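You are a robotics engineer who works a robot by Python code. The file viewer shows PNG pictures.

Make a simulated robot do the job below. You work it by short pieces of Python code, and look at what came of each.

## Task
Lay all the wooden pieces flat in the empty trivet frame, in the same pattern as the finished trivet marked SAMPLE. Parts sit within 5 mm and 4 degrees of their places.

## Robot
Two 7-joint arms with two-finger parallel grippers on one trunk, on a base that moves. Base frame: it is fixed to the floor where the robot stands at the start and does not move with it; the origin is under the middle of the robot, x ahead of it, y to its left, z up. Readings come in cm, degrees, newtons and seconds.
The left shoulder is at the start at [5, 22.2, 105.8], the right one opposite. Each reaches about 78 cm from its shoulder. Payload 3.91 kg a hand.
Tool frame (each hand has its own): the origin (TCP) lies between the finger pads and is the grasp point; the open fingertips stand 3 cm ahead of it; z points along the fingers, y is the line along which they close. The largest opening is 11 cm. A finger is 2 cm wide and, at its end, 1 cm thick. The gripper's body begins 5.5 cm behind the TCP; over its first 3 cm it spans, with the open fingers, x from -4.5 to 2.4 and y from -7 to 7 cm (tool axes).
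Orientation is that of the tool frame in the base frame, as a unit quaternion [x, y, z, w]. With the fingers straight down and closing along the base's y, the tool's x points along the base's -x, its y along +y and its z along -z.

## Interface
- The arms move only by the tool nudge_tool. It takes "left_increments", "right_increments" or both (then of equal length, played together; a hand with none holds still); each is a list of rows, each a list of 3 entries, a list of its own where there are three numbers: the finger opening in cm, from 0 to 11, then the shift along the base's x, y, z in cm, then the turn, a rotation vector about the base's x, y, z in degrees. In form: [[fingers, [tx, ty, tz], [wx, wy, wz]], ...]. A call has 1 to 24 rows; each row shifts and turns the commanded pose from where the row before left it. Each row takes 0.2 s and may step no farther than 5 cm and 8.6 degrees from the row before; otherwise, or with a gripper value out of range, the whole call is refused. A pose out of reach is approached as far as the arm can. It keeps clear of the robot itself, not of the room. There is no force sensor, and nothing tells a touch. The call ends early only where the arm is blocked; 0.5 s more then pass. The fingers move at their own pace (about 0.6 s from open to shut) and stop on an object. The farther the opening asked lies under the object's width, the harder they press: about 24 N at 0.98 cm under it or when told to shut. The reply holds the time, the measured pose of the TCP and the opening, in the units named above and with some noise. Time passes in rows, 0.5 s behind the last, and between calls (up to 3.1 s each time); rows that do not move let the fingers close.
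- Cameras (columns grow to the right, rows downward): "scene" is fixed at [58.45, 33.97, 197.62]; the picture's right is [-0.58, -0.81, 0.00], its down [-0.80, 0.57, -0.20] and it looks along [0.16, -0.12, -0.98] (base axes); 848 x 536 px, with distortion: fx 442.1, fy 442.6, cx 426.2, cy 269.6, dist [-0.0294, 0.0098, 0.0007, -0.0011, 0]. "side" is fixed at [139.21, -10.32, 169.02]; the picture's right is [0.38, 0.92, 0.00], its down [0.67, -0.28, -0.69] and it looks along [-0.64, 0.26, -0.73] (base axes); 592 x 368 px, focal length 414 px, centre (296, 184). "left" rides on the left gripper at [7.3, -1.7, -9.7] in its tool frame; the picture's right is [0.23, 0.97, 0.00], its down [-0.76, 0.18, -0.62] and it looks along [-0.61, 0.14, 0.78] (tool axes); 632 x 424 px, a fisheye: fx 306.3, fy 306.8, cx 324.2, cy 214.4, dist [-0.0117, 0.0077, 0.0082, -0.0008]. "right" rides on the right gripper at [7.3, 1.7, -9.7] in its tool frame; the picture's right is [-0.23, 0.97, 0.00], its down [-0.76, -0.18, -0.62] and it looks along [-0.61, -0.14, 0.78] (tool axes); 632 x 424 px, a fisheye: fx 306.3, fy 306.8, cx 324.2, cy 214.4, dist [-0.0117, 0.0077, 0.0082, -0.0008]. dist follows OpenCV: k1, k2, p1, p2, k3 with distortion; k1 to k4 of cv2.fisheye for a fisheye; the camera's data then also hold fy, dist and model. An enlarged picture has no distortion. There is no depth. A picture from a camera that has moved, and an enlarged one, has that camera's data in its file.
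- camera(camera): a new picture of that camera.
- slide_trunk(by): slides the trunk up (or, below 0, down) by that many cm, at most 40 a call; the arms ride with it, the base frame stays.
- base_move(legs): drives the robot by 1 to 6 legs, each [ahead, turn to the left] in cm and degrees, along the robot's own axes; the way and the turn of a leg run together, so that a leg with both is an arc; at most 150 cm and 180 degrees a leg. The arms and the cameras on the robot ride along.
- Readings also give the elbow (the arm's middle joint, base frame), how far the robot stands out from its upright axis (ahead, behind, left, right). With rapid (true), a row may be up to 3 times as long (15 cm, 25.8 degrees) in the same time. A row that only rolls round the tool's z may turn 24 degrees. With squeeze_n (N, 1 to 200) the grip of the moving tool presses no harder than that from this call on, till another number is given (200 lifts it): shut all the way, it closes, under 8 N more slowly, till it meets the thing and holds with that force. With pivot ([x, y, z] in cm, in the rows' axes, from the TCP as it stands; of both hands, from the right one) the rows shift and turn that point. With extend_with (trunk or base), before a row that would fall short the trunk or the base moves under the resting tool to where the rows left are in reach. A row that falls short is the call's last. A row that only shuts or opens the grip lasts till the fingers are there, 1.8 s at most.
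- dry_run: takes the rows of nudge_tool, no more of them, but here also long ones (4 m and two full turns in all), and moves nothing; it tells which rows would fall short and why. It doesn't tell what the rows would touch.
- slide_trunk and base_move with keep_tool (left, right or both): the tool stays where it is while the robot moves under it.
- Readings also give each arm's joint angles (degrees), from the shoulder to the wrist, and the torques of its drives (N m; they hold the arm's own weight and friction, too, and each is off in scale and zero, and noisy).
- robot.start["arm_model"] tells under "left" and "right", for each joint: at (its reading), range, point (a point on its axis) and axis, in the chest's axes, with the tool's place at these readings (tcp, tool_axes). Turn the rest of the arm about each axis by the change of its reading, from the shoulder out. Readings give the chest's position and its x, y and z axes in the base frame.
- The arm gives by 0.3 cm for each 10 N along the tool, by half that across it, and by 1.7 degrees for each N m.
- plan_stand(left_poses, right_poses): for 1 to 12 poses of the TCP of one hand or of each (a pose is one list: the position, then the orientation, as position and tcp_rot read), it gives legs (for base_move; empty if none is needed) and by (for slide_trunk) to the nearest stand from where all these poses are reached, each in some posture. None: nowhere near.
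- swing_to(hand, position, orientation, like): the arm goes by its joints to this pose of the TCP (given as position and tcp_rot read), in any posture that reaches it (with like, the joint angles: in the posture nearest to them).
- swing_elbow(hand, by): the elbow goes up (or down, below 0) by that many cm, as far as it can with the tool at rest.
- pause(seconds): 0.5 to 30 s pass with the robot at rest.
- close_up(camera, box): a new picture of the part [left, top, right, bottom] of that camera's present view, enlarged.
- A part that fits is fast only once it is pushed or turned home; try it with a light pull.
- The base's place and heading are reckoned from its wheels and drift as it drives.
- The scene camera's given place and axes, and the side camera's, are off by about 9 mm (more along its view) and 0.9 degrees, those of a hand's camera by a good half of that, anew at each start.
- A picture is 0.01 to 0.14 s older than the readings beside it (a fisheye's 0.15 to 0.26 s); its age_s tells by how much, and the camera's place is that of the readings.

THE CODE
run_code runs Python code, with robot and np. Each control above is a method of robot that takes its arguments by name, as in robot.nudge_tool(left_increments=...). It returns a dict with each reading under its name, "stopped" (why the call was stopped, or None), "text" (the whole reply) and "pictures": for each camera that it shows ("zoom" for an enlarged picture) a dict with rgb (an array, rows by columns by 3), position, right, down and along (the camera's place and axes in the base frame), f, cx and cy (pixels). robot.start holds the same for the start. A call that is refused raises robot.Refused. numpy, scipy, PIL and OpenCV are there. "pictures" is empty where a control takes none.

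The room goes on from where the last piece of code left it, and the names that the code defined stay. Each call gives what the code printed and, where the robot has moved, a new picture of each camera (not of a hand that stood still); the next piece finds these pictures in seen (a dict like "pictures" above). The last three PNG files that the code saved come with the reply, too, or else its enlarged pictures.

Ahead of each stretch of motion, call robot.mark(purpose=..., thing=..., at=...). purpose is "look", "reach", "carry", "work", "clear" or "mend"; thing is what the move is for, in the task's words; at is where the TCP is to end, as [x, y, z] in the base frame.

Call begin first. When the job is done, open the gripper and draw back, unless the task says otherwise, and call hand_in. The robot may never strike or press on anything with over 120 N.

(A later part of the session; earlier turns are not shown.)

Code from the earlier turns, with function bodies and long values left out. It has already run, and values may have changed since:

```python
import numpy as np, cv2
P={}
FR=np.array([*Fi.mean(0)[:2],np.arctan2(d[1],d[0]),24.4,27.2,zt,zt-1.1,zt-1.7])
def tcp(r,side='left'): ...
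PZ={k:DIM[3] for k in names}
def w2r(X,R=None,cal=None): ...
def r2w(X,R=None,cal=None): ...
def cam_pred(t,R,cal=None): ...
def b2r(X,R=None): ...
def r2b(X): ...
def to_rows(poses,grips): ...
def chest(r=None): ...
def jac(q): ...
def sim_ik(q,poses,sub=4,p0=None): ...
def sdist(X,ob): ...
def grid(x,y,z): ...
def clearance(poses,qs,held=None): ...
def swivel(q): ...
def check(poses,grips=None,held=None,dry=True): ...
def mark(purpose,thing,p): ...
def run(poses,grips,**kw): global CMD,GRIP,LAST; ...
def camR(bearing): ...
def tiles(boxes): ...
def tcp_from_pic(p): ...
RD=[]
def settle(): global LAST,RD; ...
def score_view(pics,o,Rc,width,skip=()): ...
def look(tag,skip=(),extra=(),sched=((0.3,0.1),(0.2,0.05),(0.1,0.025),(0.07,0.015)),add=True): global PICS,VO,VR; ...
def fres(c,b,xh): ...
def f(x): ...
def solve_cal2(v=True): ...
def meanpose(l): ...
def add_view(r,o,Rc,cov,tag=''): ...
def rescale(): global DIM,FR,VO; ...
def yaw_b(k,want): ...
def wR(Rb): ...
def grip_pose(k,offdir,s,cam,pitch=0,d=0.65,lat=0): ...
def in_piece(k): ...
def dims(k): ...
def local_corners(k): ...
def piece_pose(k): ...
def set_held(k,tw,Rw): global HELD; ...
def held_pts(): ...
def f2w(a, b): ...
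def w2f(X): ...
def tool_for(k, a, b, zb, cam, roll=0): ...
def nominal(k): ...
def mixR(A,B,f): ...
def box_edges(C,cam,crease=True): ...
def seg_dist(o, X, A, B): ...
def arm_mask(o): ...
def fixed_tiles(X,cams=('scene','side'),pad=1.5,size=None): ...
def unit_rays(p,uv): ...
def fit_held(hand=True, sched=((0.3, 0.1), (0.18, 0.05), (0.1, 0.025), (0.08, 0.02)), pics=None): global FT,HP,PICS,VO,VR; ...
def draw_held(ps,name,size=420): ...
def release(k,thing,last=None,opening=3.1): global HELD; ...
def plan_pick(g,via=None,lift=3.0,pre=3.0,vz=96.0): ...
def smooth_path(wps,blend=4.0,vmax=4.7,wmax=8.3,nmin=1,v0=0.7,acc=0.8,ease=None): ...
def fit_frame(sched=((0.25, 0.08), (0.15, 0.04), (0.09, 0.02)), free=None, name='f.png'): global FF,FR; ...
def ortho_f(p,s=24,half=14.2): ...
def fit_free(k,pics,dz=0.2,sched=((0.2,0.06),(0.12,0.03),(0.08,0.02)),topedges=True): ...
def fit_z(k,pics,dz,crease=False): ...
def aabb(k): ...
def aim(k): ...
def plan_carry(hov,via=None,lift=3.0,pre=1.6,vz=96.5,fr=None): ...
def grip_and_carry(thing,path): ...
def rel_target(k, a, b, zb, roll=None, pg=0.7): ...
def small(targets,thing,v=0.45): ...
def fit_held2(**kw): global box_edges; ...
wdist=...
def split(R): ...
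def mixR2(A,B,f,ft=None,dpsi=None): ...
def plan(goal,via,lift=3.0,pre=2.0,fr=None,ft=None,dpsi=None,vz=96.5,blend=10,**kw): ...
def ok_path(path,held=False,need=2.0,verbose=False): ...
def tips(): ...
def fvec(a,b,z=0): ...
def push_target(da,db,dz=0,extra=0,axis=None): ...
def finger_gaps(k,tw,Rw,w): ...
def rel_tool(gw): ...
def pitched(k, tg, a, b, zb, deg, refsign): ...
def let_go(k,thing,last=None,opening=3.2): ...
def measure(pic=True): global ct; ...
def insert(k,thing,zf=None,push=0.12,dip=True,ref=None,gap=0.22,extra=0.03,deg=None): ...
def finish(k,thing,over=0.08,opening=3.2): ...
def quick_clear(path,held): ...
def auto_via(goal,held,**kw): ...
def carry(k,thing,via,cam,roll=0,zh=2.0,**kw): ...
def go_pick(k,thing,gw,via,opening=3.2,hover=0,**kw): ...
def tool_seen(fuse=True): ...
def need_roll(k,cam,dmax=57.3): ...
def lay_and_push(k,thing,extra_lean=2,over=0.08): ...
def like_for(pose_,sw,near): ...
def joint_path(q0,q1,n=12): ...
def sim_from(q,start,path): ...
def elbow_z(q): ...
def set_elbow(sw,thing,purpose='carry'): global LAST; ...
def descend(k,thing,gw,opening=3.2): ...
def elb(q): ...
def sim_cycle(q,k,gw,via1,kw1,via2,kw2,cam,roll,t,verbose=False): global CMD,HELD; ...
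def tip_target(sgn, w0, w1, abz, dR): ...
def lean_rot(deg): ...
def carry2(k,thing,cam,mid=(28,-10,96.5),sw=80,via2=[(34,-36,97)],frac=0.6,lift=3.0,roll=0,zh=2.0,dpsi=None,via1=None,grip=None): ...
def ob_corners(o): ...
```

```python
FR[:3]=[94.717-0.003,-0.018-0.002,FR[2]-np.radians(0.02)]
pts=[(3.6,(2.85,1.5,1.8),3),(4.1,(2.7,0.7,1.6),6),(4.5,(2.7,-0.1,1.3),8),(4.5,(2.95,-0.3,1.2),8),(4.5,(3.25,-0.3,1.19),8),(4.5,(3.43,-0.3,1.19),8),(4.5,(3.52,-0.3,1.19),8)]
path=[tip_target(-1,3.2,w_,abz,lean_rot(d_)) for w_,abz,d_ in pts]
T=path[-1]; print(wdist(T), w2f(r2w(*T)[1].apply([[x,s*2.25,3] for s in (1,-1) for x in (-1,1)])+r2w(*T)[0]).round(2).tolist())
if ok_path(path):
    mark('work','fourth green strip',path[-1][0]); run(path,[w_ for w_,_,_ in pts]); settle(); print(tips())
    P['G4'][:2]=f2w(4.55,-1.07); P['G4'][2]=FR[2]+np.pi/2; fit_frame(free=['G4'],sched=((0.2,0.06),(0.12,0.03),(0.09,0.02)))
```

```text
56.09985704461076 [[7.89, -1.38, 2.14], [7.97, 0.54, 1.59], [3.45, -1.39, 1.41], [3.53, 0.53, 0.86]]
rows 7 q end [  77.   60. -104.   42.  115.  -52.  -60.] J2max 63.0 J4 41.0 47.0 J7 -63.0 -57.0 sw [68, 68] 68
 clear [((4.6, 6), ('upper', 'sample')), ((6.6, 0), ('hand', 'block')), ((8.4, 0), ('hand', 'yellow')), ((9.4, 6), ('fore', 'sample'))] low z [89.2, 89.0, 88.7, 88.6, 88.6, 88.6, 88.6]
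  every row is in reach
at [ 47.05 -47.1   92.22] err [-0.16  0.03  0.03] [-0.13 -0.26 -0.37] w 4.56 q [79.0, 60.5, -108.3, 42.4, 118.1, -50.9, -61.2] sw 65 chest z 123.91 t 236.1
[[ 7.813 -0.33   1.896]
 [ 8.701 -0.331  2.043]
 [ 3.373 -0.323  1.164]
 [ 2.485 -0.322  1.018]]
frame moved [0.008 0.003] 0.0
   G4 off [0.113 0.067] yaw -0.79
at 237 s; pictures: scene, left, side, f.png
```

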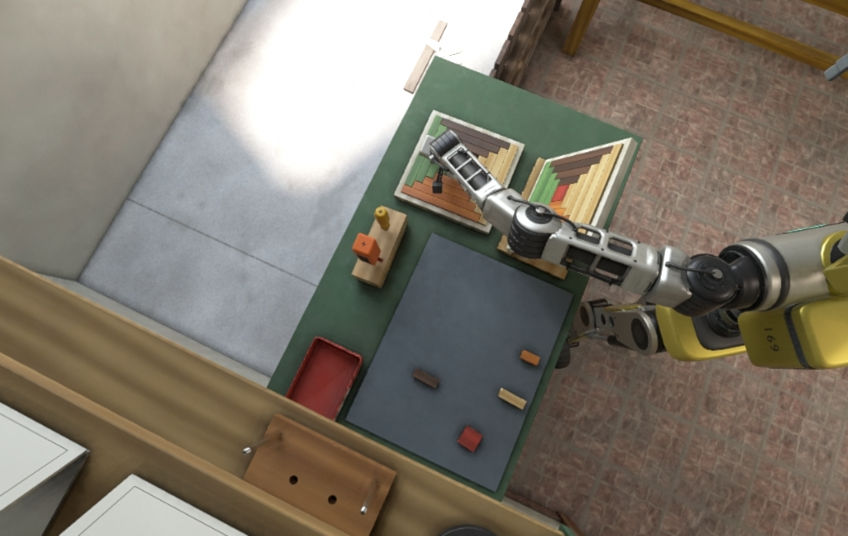

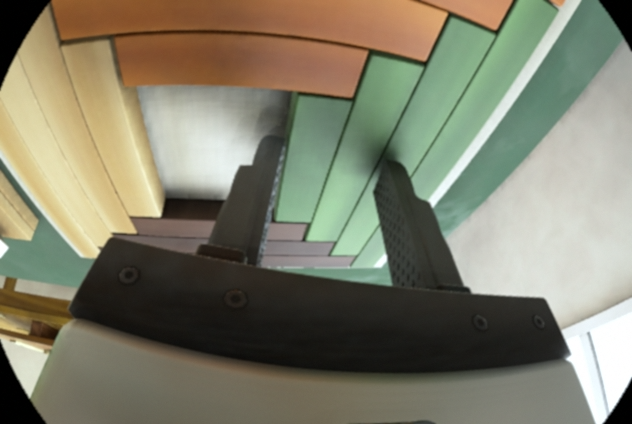

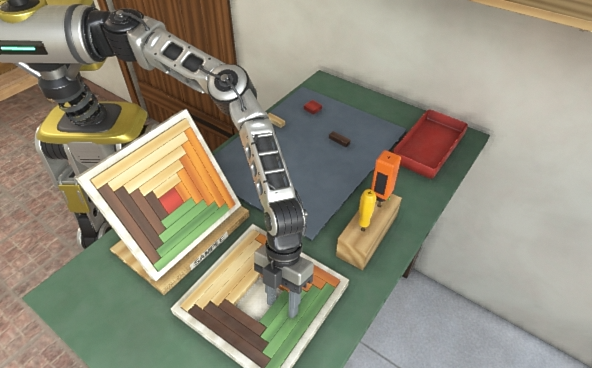

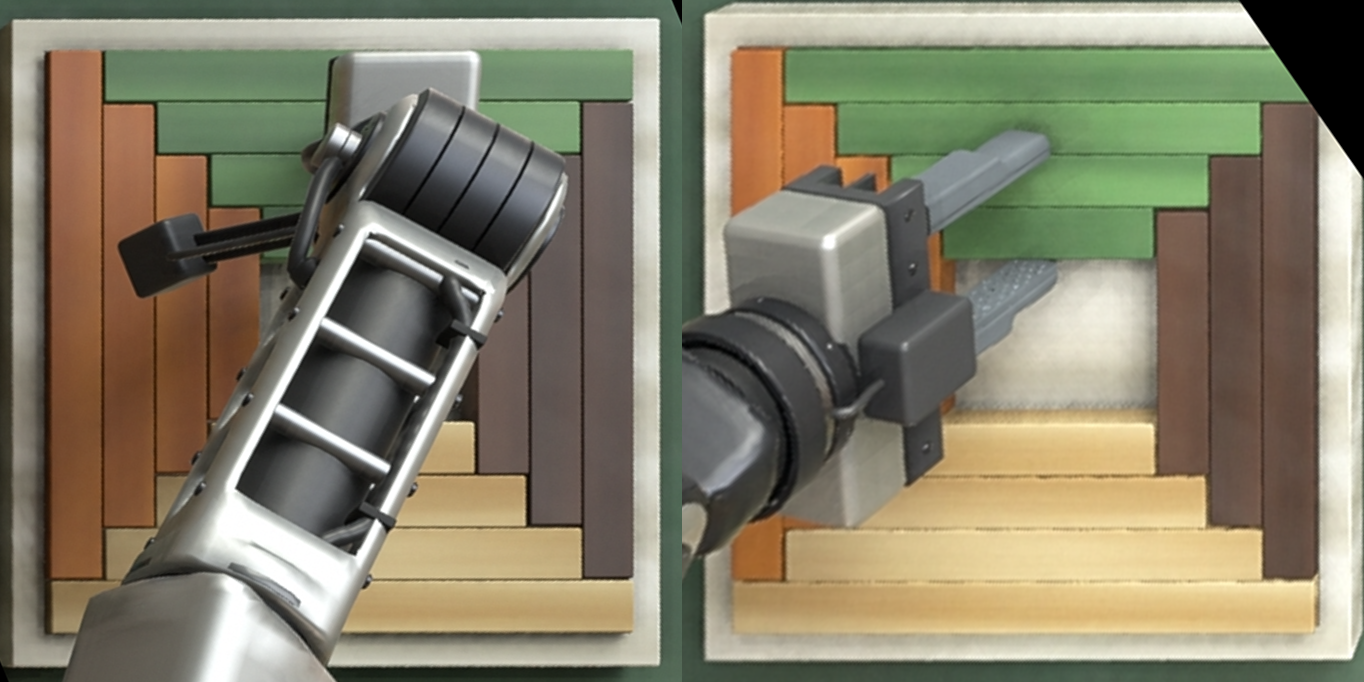

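```python
P['G4'][:2]=f2w(4.407+0.17,-1.102+0.05); P['G4'][2]=FR[2]+np.pi/2
gw=grip_pose('B3',180,1.2,+1,d=0.68)
go_pick('B3','short brown strip',gw,[(35,-32,97),(31,-14,96)],lift=[-1.0,0,2.7],ft=[0.4,0.8,1])
```

```text
finger gaps [((9, ''), 0.5), ((9, ''), 0.5)] wrist 52.0
rows 17 q end [ 101.  131. -117.   63.   92.  -70.  -15.] J2max 132.0 J4 46.0 98.0 J7 -58.0 -6.0 sw [66, 77, 81, 78, 77] 77
 clear [((5.4, 0), ('upper', 'sample')), ((7.6, 4), ('hand', 'block')), ((7.8, 7), ('hand', 'orange')), ((8.2, 6), ('hand', 'yellow'))] low z [89.8, 91.5, 91.9, 92.5, 93.0, 93.2, 93.3, 93.2, 93.0, 92.7, 92.4, 92.1, 91.7, 91.4, 91.0, 89.2, 88.1]
  every row is in reach
at [26.17  5.83 91.24] err [-0.08  0.1   0.08] [ 0.14  0.39 -0.07] w 3.15 q [102.1, 131.6, -115.8, 63.5, 89.8, -71.6, -15.1] sw 79 chest z 123.67 t 240.4
view n 47 med 0.0102 inl 0.87 d [-0.266  0.356 -0.476] [-0.079 -1.122 -0.564] sd [0.335 0.35  0.461 1.123 1.009 0.429]
cal t [ 0.624 -0.385 -0.453] psi -0.17 s -0.0024 he [-0.421 -0.373  0.37 ] [-0.377 -0.481  0.027]
   B3 at [-0.228  0.275 -0.581 -0.238 -1.452 -0.499]
B3 tip along/lat/z [ 1.087 -0.272 -0.778] yaw -0.26 tilt [-0.25   0.058]
[((9, ''), 0.74), ((9, ''), 0.2)]
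frame moved [-0.004 -0.004] 0.01
   C11 off [-0.013 -0.052] yaw 0.01
   O10 off [ 0.04 -0.01] yaw 0.14
   G10 off [ 0.052 -0.032] yaw 0.01
   B9 off [ 0.004 -0.073] yaw 0.05
   C9 off [-0.079 -0.039] yaw 0.12
   O8 off [-0.052  0.076] yaw 0.01
   G8 off [ 0.116 -0.006] yaw -0.06
   B7 off [ 0.032 -0.069] yaw 0.12
   C7 off [-0.081  0.024] yaw 0.05
   O6 off [0.045 0.09 ] yaw 0.13
   G6 off [ 0.128 -0.069] yaw 0.06
   B5 off [-0.07  -0.066] yaw -0.22
   C5 off [-0.072 -0.038] yaw 0.37
   O4 off [0.038 0.101] yaw -0.02
   G4 off [0.057 0.063] yaw -0.66
at 241 s; pictures: scene, left, side, f.png
```

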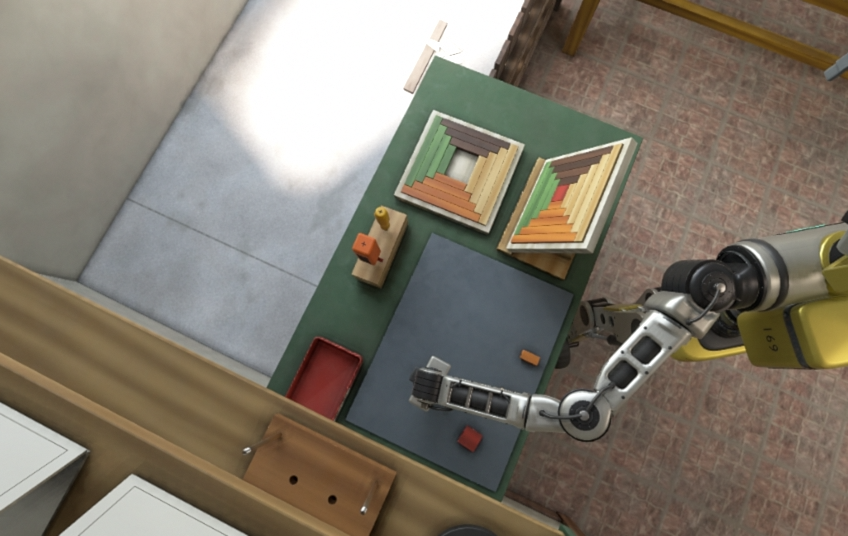

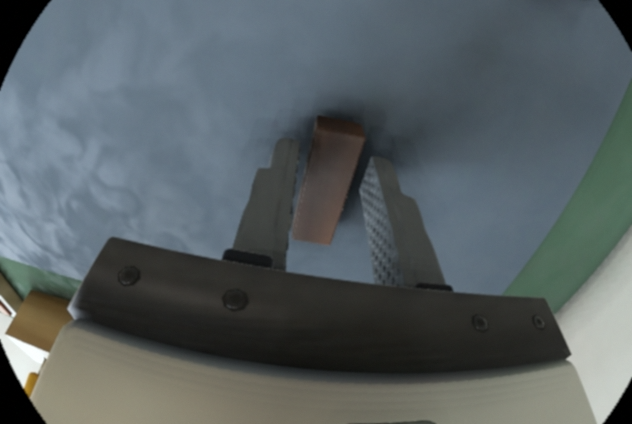

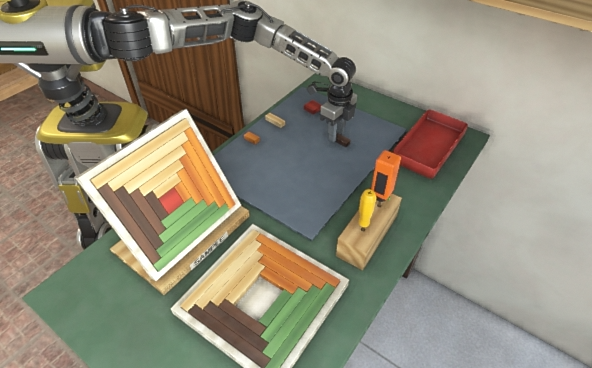

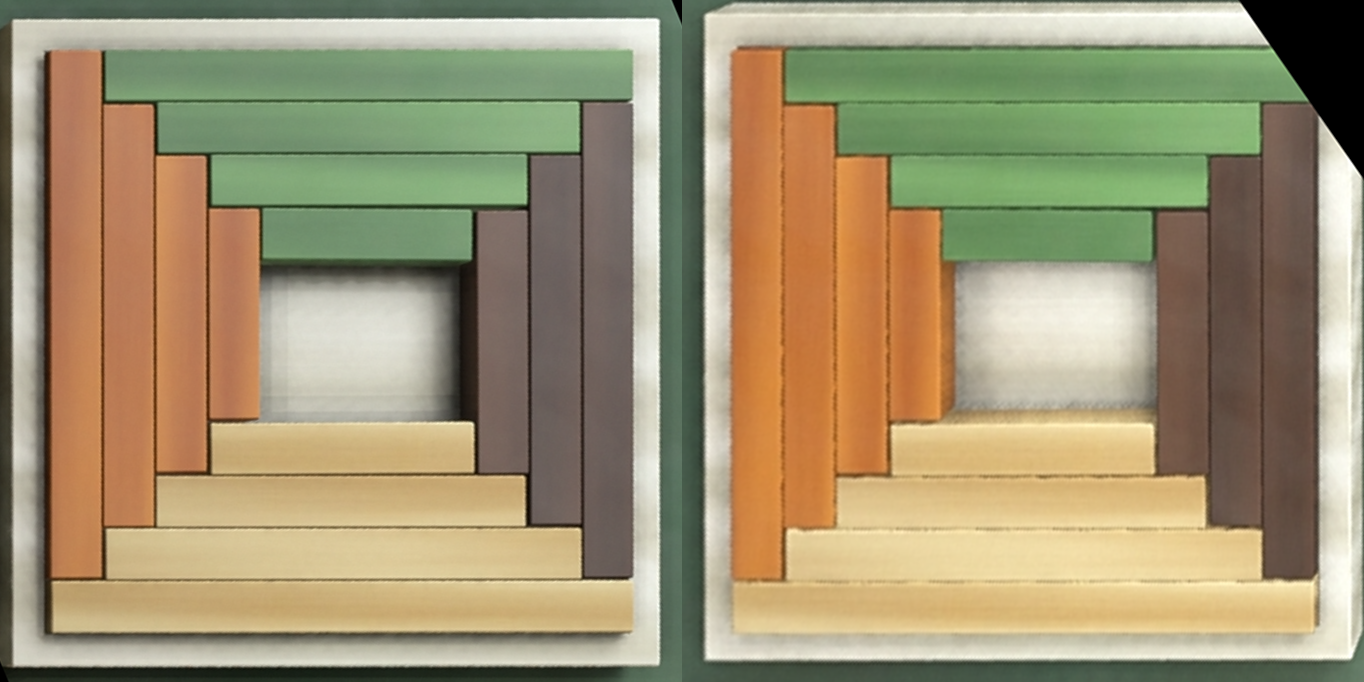

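```python
VO,VR=cam_pred(*meanpose([tcp(x) for x in RD])); in_piece('B3')
carry('B3','short brown strip',[(32,-16,96.3),(34,-35,96.8)],180,zh=2.1)
```

```text
B3 tip along/lat/z [ 1.244 -0.145 -0.591] yaw -0.06 tilt [ 0.226 -0.289]
B3 nominal [ 0.    -4.407] room a -0.083 0.052 b -4.497 2.349 aim [-0.015 -4.497]
held [-1.244  0.     3.128] wrist 55.6 56.1
rows 19 q end [  83.   49. -112.   42.  108.  -69.   47.] J2max 133.0 J4 42.0 93.0 J7 -15.0 56.0 sw [80, 81, 82, 73, 68] 66
 clear [((4.3, 18), ('upper', 'sample')), ((8.4, 9), ('piece', 'stand')), ((8.6, 9), ('hand', 'sample')), ((8.7, 10), ('piece', 'block'))] low z [88.5, 90.3, 90.7, 91.1, 91.5, 91.9, 92.2, 92.5, 92.6, 92.7, 92.7, 92.6, 92.4, 92.1, 91.9, 91.7, 90.9, 89.9, 88.1]
  every row is in reach
at [26.15  5.84 91.26] err [-0.1  0.1  0.1] [ 0.17  0.28 -0.07] w 2.08 q [102.1, 131.7, -115.8, 63.6, 89.8, -71.6, -15.1] sw 79 chest z 123.67 t 241.4
at [ 40.88 -51.93  93.74] err [-0.01  0.09 -0.06] [ 0.17  0.06 -0.15] w 2.08 q [84.5, 51.2, -109.7, 44.7, 105.2, -70.9, 47.9] sw 68 chest z 123.92 t 245.5
fixed (38, 0.013) hand (44, 0.008) static (202, 0.006) {'sce': 10, 'scs': 1, 'sis': 18, 'sie': 9, 'has': 13, 'hae': 31}
 cam d [ 0.033 -0.004  0.052] [-0.083 -0.08   0.105]  in hand [-1.31   0.001  3.266] d [-0.065  0.001  0.138] rot [-0.138 -0.254 -0.162]  sd [0.014 0.016 0.038]
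 centre [ 0.073 -4.135  2.751] nominal [ 0.    -4.407] yaw 0.11 bottom z [2.004 2.04  2.048 2.012] a range -3.22 3.36 b range -5.22 -3.05
at 246 s; pictures: scene, left, side, a.png, b.png
```

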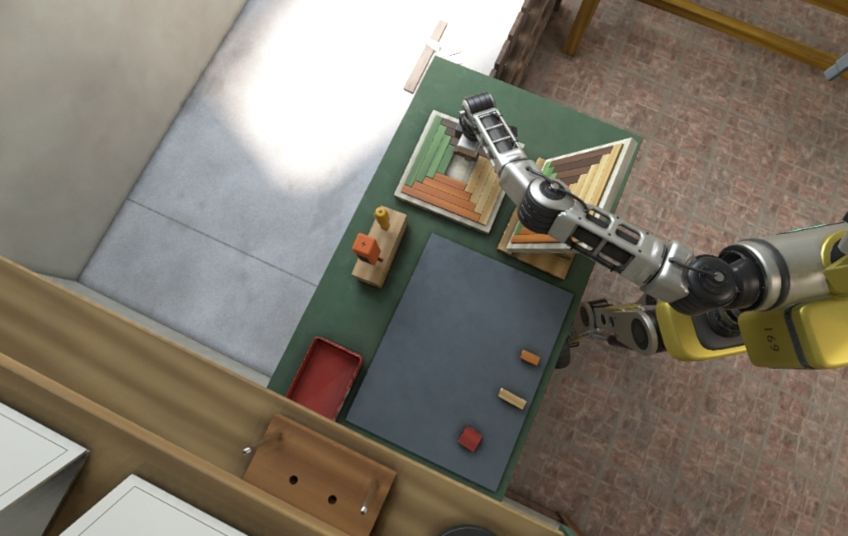

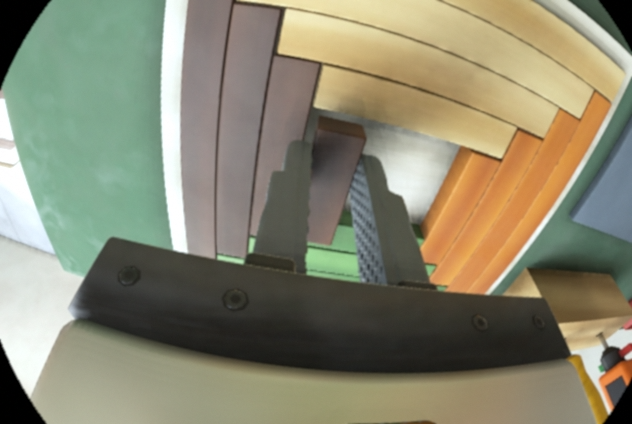

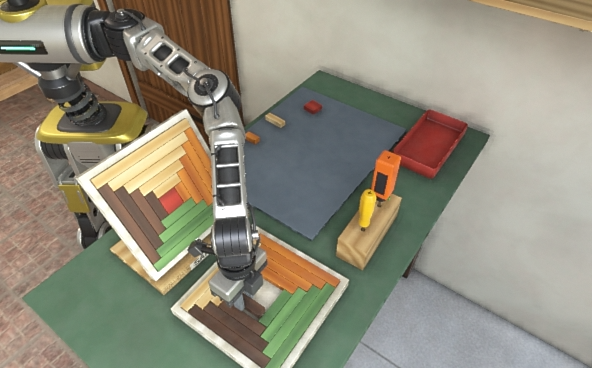

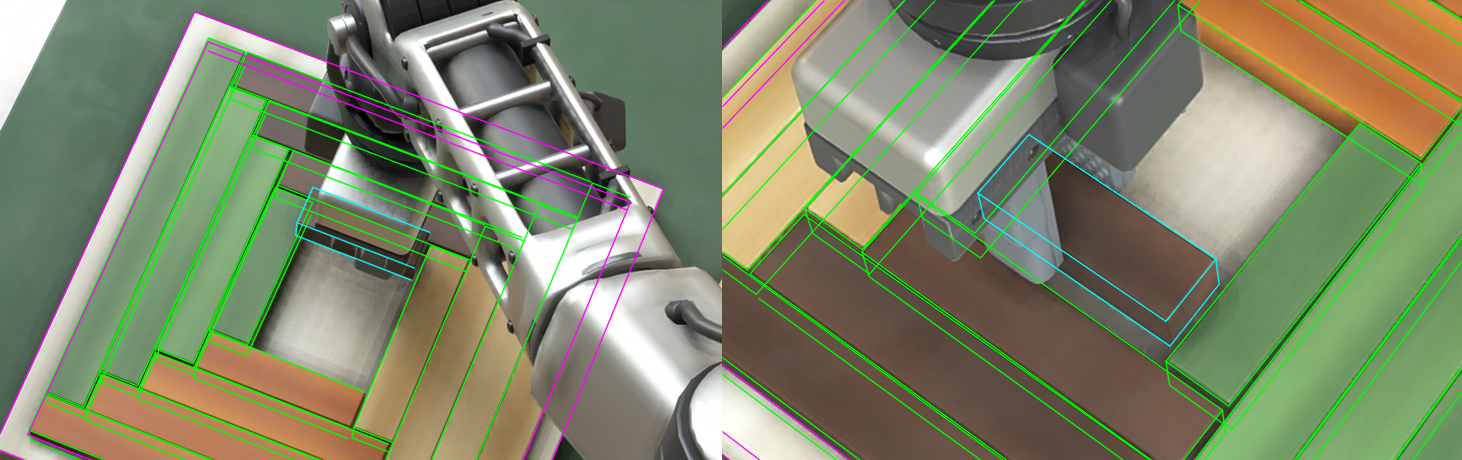

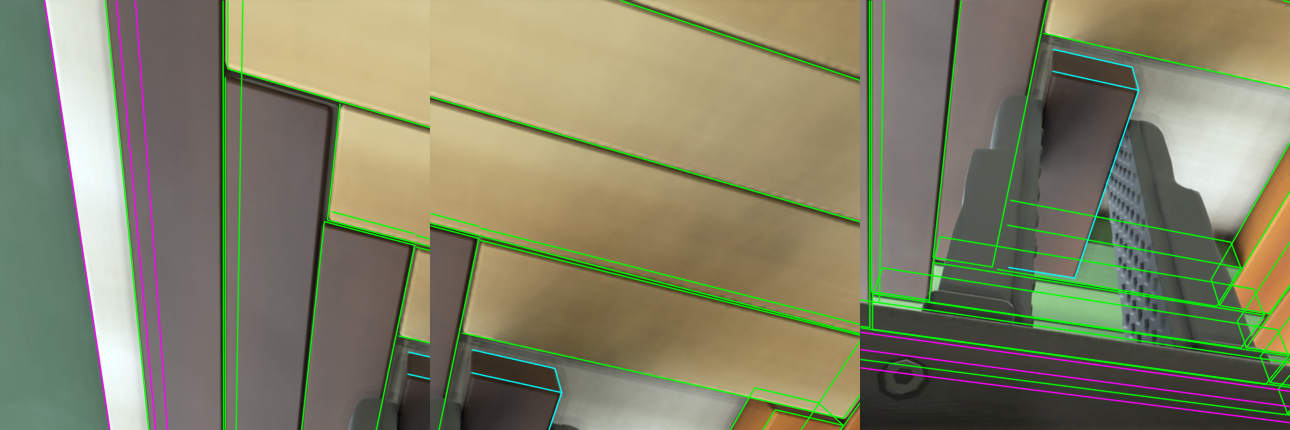

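```python
insert('B3','short brown strip',ref=+1,extra=0.16,push=0.05,deg=4.5)
```

```text
B3 nominal [ 0.    -4.407] room a -0.083 0.052 b -4.497 2.349 aim [-0.015 -4.497]
zf 0.63 ref 1
at [ 40.98 -52.27  92.51] err [-0.03  0.16  0.09] [ 0.39  0.35 -0.15] w 2.08 q [81.8, 48.6, -108.6, 40.1, 106.0, -70.8, 45.9] sw 68 chest z 123.92 t 247.6
fixed (18, 0.005) hand (22, 0.023) static (171, 0.006) {'sce': 8, 'scs': 1, 'sie': 1, 'sis': 8, 'has': 13, 'hae': 9}
 cam d [ 0.028 -0.052  0.009] [-0.14  -0.037  0.108]  in hand [-1.372 -0.012  3.271] d [-0.062 -0.013  0.005] rot [-0.016 -0.07  -0.118]  sd [0.017 0.023 0.067]
 centre [ 0.194 -4.524  1.391] nominal [ 0.    -4.407] yaw -0.04 bottom z [0.676 0.64  0.655 0.691] a range -3.09 3.48 b range -5.61 -3.44
at 248 s; pictures: scene, left, side, a.png, b.png
```

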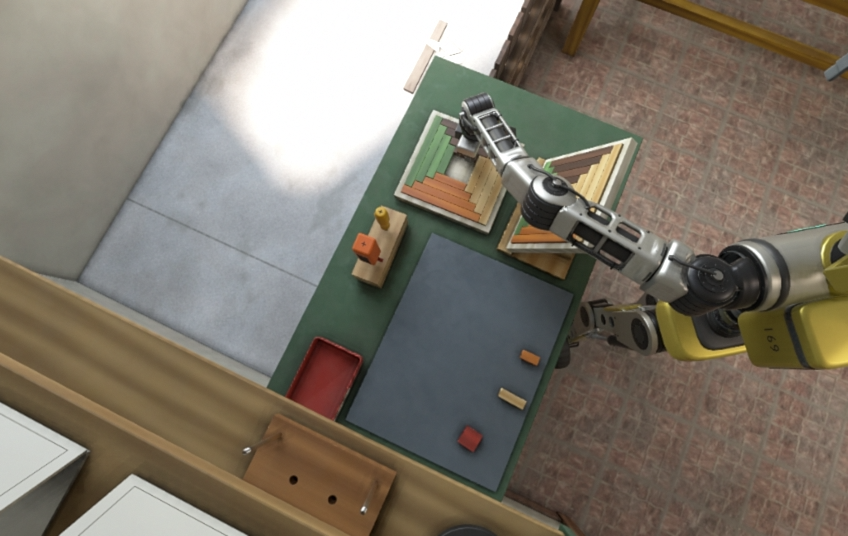

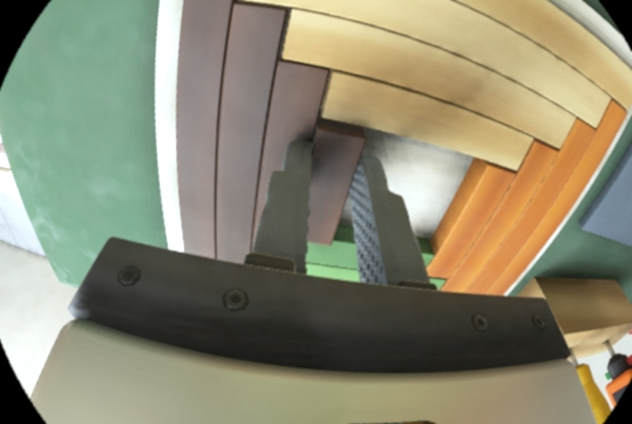

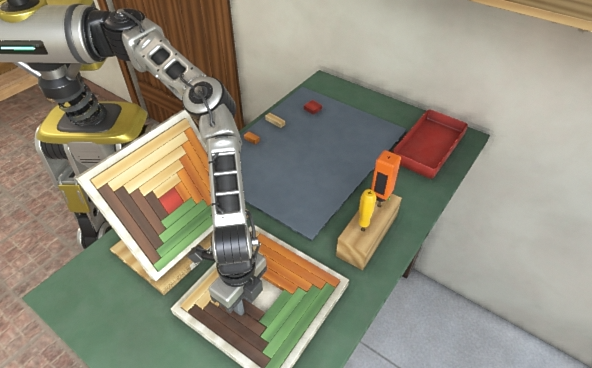

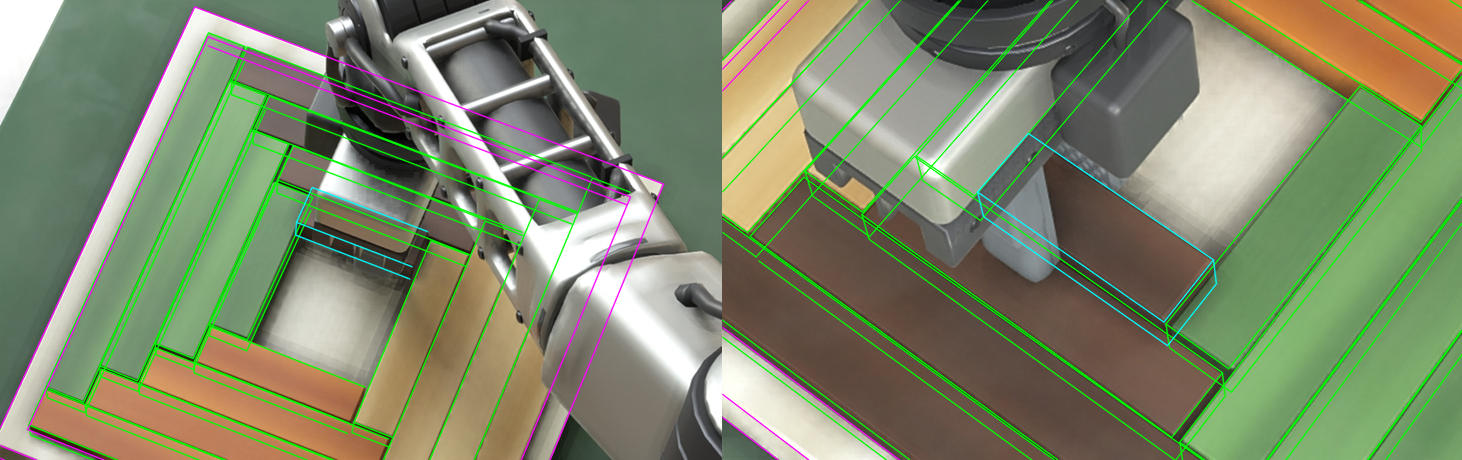

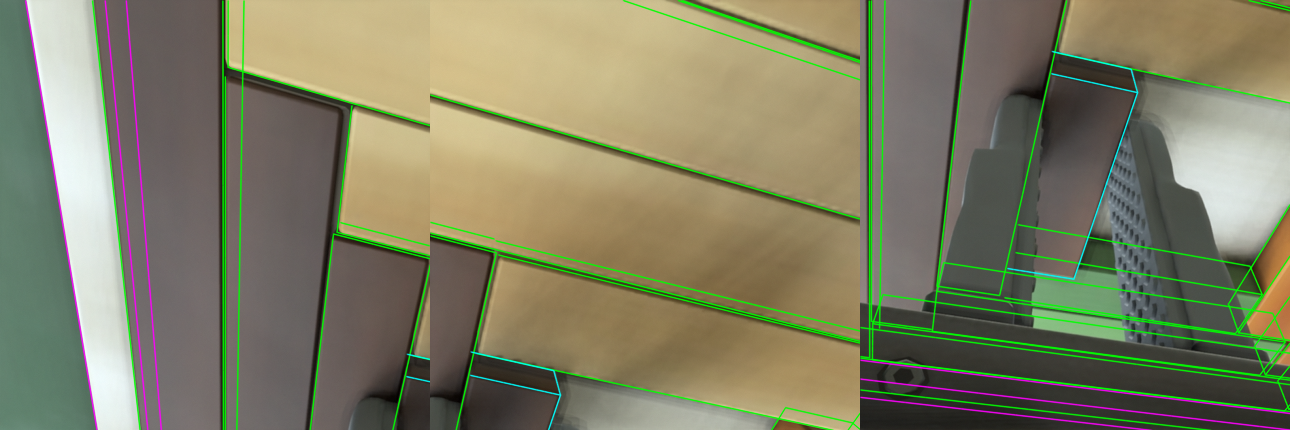

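```python
finish('B3','short brown strip',over=0.0); P['B3'][:2]=f2w(0.15,-4.49); P['G4'][:2]=f2w(4.407+0.15,-1.102+0.06); P['G4'][2]=FR[2]+np.pi/2
k='C3'; print(k, r2b(w2r(np.r_[P[k][:2],PZ[k]])).round(2), round(yaw_b(k,180),1), PZ[k])
gw=grip_pose('C3',180,0.0,+1,d=0.66)
go_pick('C3','short cream strip',gw,[(34,-35,97),(27,-14,96.3)])
```

```text
B3 nominal [ 0.    -4.407] room a -0.083 0.052 b -4.497 2.349 aim [-0.015 -4.497]
gap -0.027
B3 nominal [ 0.    -4.407] room a -0.083 0.052 b -4.497 2.349 aim [-0.015 -4.497]
at [ 41.01 -52.34  92.55] err [0.03 0.11 0.13] [ 0.39  0.35 -0.15] w 3.14 q [81.8, 48.6, -108.6, 40.3, 105.9, -70.8, 46.1] sw 68 chest z 123.92 t 248.8
C3 [[ 6.16  1.28 88.83]] 176.2 88.83497881794175
finger gaps [((8.56, 'R'), 0.5), ((7.17, 'O2'), 0.5)] wrist 37.4
rows 19 q end [  57.  145. -134.  109.  113.  -25.  -13.] J2max 147.0 J4 43.0 113.0 J7 -14.0 55.0 sw [69, 75, 81, 77, 28] 24
 clear [((4.8, 0), ('upper', 'sample')), ((7.0, 7), ('hand', 'sample')), ((8.1, 6), ('hand', 'brace')), ((8.1, 7), ('hand', 'stand'))] low z [90.7, 92.5, 92.8, 93.2, 93.5, 93.7, 93.8, 93.7, 93.6, 93.4, 93.1, 92.8, 92.4, 92.0, 91.7, 91.4, 91.0, 89.2, 88.2]
  every row is in reach
at [ 6.35  1.26 91.25] err [0.18 0.08 0.07] [ 0.14 -0.09 -0.09] w 3.14 q [51.5, 141.2, -135.2, 108.4, 125.7, -19.8, -21.8] sw 17 chest z 123.71 t 253.2
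view n 126 med 0.0187 inl 0.75 d [-0.194  0.086 -0.1  ] [ 0.34  -1.173 -0.079] sd [0.07  0.027 0.054 0.122 0.327 0.05 ]
cal t [ 0.627 -0.383 -0.452] psi -0.164 s -0.0025 he [-0.421 -0.372  0.37 ] [-0.368 -0.483  0.019]
   C3 at [-0.35   0.011 -0.155  0.221 -1.139  0.012]
C3 tip along/lat/z [-0.092 -0.116 -0.604] yaw -0.09 tilt [-0.529  0.026]
[((8.46, 'R'), 0.59), ((7.31, 'O2'), 0.35)]
frame moved [-0.002  0.001] -0.01
   C11 off [-0.01  -0.055] yaw 0.02
   O10 off [ 0.041 -0.011] yaw 0.15
   G10 off [ 0.055 -0.031] yaw 0.02
   B9 off [-0.079 -0.071] yaw 0.06
   C9 off [-0.076 -0.091] yaw 0.11
   O8 off [-0.051  0.076] yaw 0.02
   G8 off [ 0.011 -0.004] yaw 0.29
   B7 off [ 0.036 -0.067] yaw 0.11
   C7 off [-0.079  0.026] yaw 0.04
   O6 off [0.001 0.097] yaw 0.19
   G6 off [ 0.142 -0.068] yaw 0.1
   B5 off [-0.063 -0.093] yaw -0.15
   C5 off [-0.071 -0.008] yaw 0.39
   O4 off [0.037 0.102] yaw -0.02
   G4 off [0.164 0.045] yaw 0.09
   B3 off [0.049 0.029] yaw 0.34
at 254 s; pictures: scene, left, side, f.png
```

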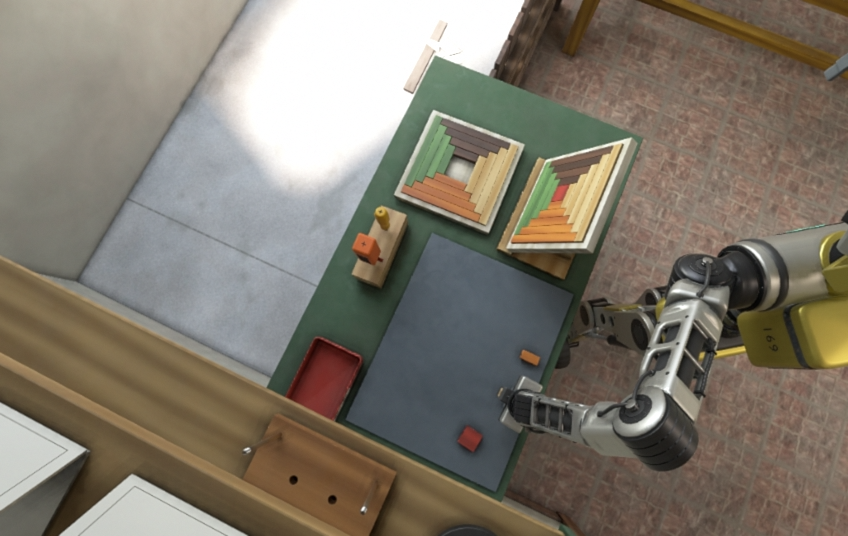

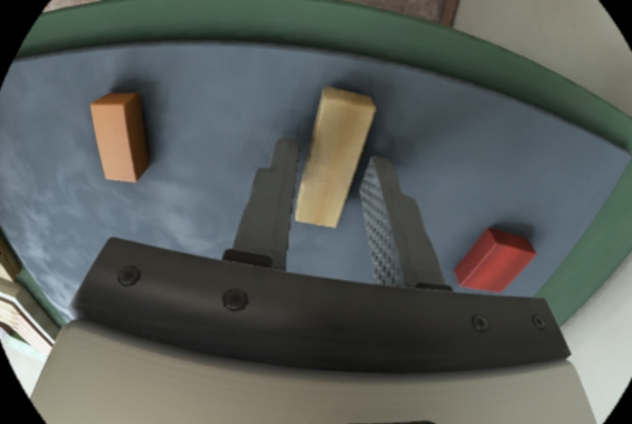

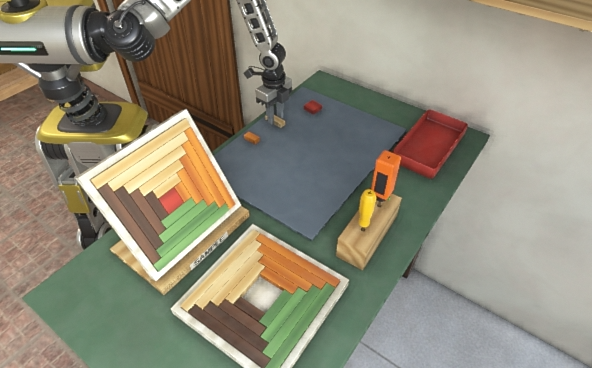

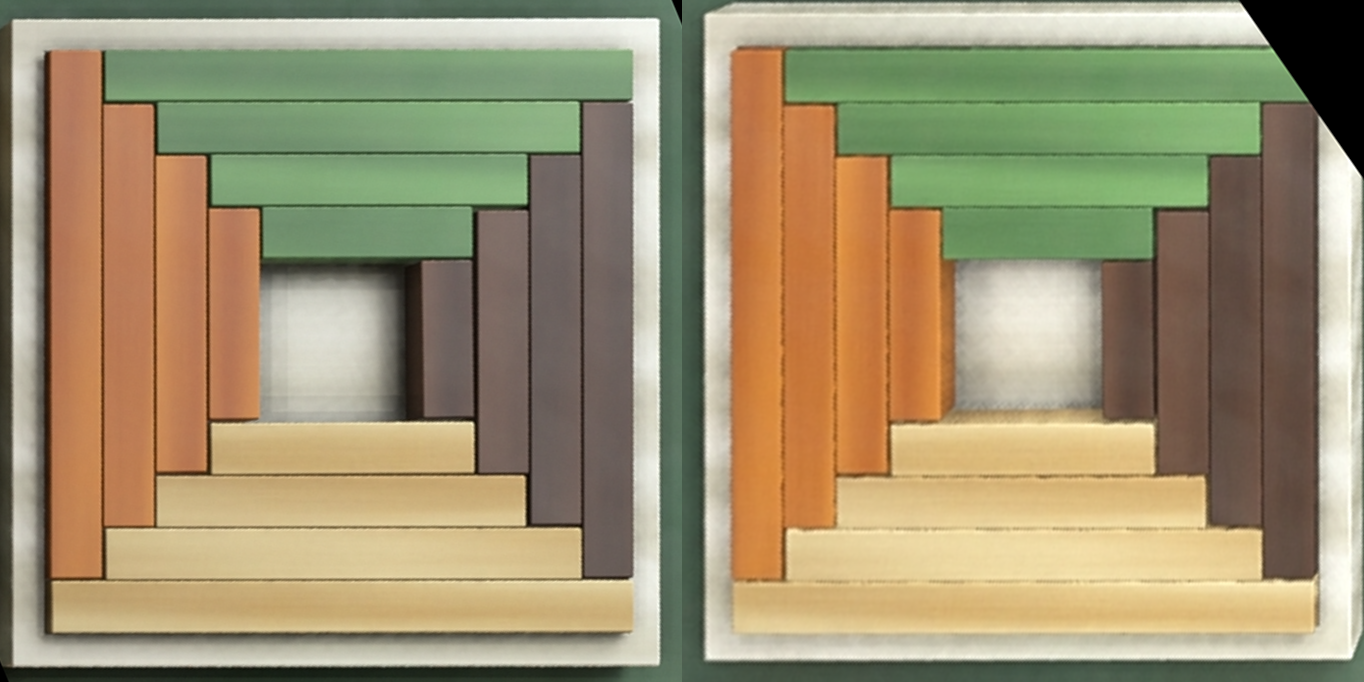

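```python
P['G8'][:2]=f2w(8.814+0.12,-1.102-0.004); P['G8'][2]=FR[2]+np.pi/2
carry2('C3','short cream strip',90,mid=(26,-14,96.3),sw=79,via2=[(34,-32,96.8)],frac=0.5,zh=2.1)
```

```text
C3 nominal [-2.204  0.   ] room a -2.284 2.406 b 0.002 0.146 aim [-2.284  0.074]
held [0.093 0.    3.12 ] wrist 53.1 53.2
rows 10 q end [ 34. 124. -88. 104. 117. -40. -24.] J2max 145.0 J4 104.0 113.0 J7 -24.0 -20.0 sw [18, 24, 35] 36
 clear [((11.4, 0), ('fore', 'shelf')), ((12.5, 9), ('hand', 'sample')), ((13.1, 0), ('upper', 'shelf')), ((13.5, 9), ('hand', 'orange'))] low z [88.5, 90.3, 90.7, 91.0, 91.4, 91.7, 92.0, 92.2, 92.3, 92.4]
  every row is in reach
at [ 6.34  1.27 91.24] err [0.17 0.08 0.06] [ 0.11  0.03 -0.09] w 2.05 q [51.6, 141.2, -135.2, 108.4, 125.6, -19.8, -21.7] sw 17 chest z 123.71 t 254.2
at [ 26.17 -13.92  96.23] err [ 0.11  0.15 -0.07] [ 0.38 -0.02 -0.24] w 2.05 q [29.9, 123.8, -86.7, 103.5, 119.3, -38.0, -25.1] sw 33 chest z 123.8 t 256.6
elbow by -13.6 [  90.  129. -107.  104.   86.  -73.  -16.]
None [89.5, 128.7, -106.5, 103.6, 85.9, -73.1, -16.0] 78 [0.14 0.1  0.14]
rows 13 q end [  83.   61. -108.   58.  101.  -67.  -38.] J2max 127.0 J4 58.0 104.0 J7 -38.0 -11.0 sw [79, 79, 74, 69] 69
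 clear [((5.2, 12), ('upper', 'sample')), ((7.6, 4), ('hand', 'stand')), ((8.4, 4), ('hand', 'sample')), ((8.7, 4), ('piece', 'stand'))] low z [92.5, 92.5, 92.6, 92.7, 92.8, 92.7, 92.5, 92.2, 91.9, 91.7, 91.0, 89.9, 88.1]
  every row is in reach
at [ 39.98 -47.75  93.89] err [-0.02  0.07  0.1 ] [ 0.33 -0.18  0.06] w 2.05 q [84.4, 61.7, -106.9, 58.2, 99.6, -69.5, -38.4] sw 71 chest z 123.95 t 261.4
fixed (21, 0.011) hand (53, 0.01) static (224, 0.015) {'sis': 11, 'sie': 10, 'hae': 31, 'has': 22}
 cam d [ 0.05  -0.051 -0.063] [-0.077  0.04   0.008]  in hand [ 0.138 -0.017  3.132] d [ 0.045 -0.017  0.012] rot [ 0.046 -0.765 -0.173]  sd [0.016 0.013 0.036]
 centre [-1.985  0.148  2.868] nominal [-2.204  0.   ] yaw 0.24 bottom z [2.103 2.175 2.183 2.111] a range -3.08 -0.89 b range -3.15 3.44
at 262 s; pictures: scene, left, side, a.png, b.png
```

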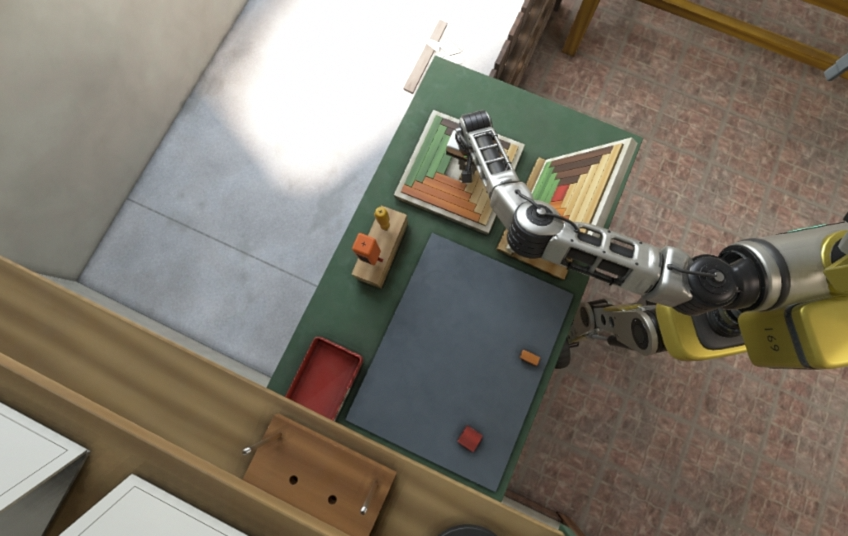

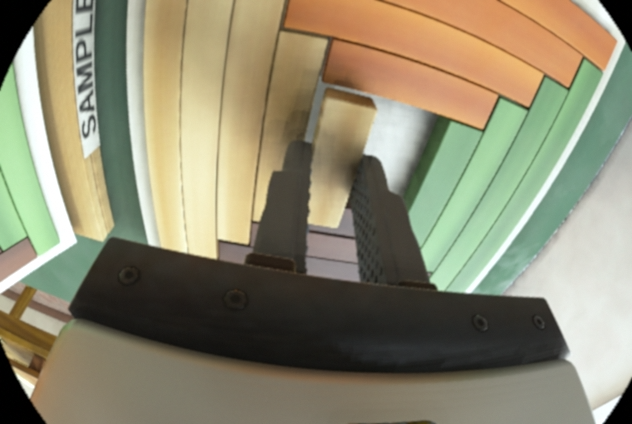

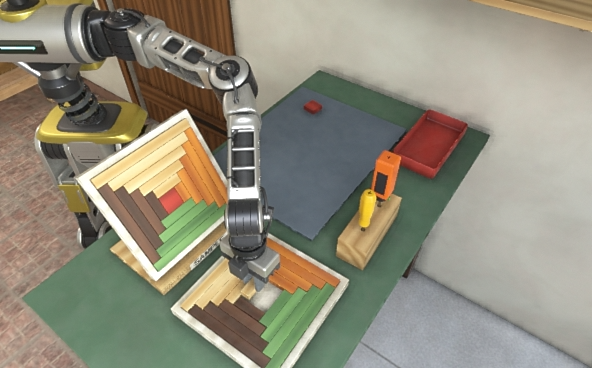

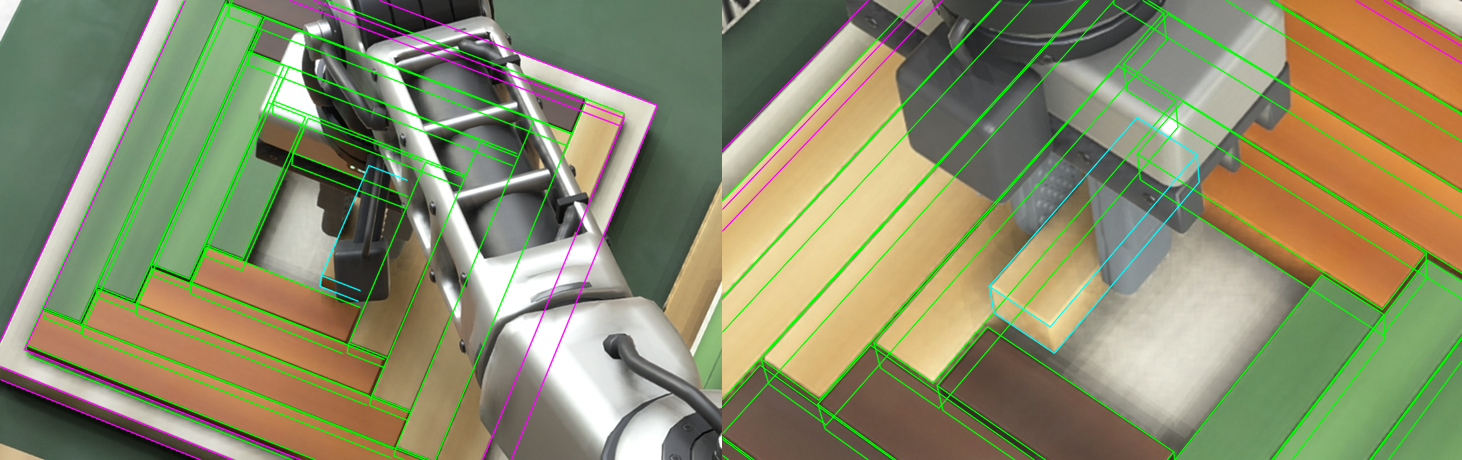

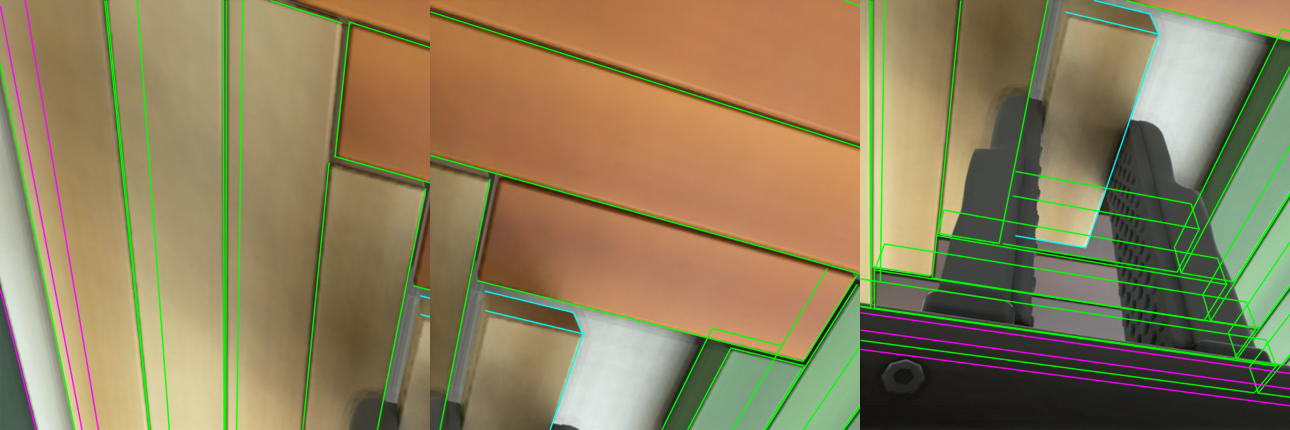

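```python
insert('C3','short cream strip',ref=-1,extra=0.15,push=0.04,deg=5)
```

```text
C3 nominal [-2.204  0.   ] room a -2.284 2.406 b 0.002 0.146 aim [-2.284  0.074]
zf 0.76 ref -1
at [ 39.69 -48.11  92.48] err [0.07 0.01 0.06] [ 0.43 -0.21 -0.12] w 2.05 q [82.2, 60.6, -106.4, 57.5, 99.0, -68.4, -38.1] sw 71 chest z 123.95 t 263.7
fixed (12, 0.022) hand (35, 0.016) static (171, 0.015) {'sis': 10, 'sie': 2, 'hae': 16, 'has': 19}
 cam d [-0.004 -0.025 -0.005] [-0.065  0.087  0.007]  in hand [ 0.108 -0.02   3.149] d [-0.03  -0.004  0.017] rot [ 0.06  -0.591 -0.174]  sd [0.024 0.024 0.056]
 centre [-2.306 -0.145  1.496] nominal [-2.204  0.   ] yaw -0.12 bottom z [0.768 0.763 0.773 0.779] a range -3.4 -1.22 b range -3.43 3.14
at 264 s; pictures: scene, left, side, a.png, b.png
```

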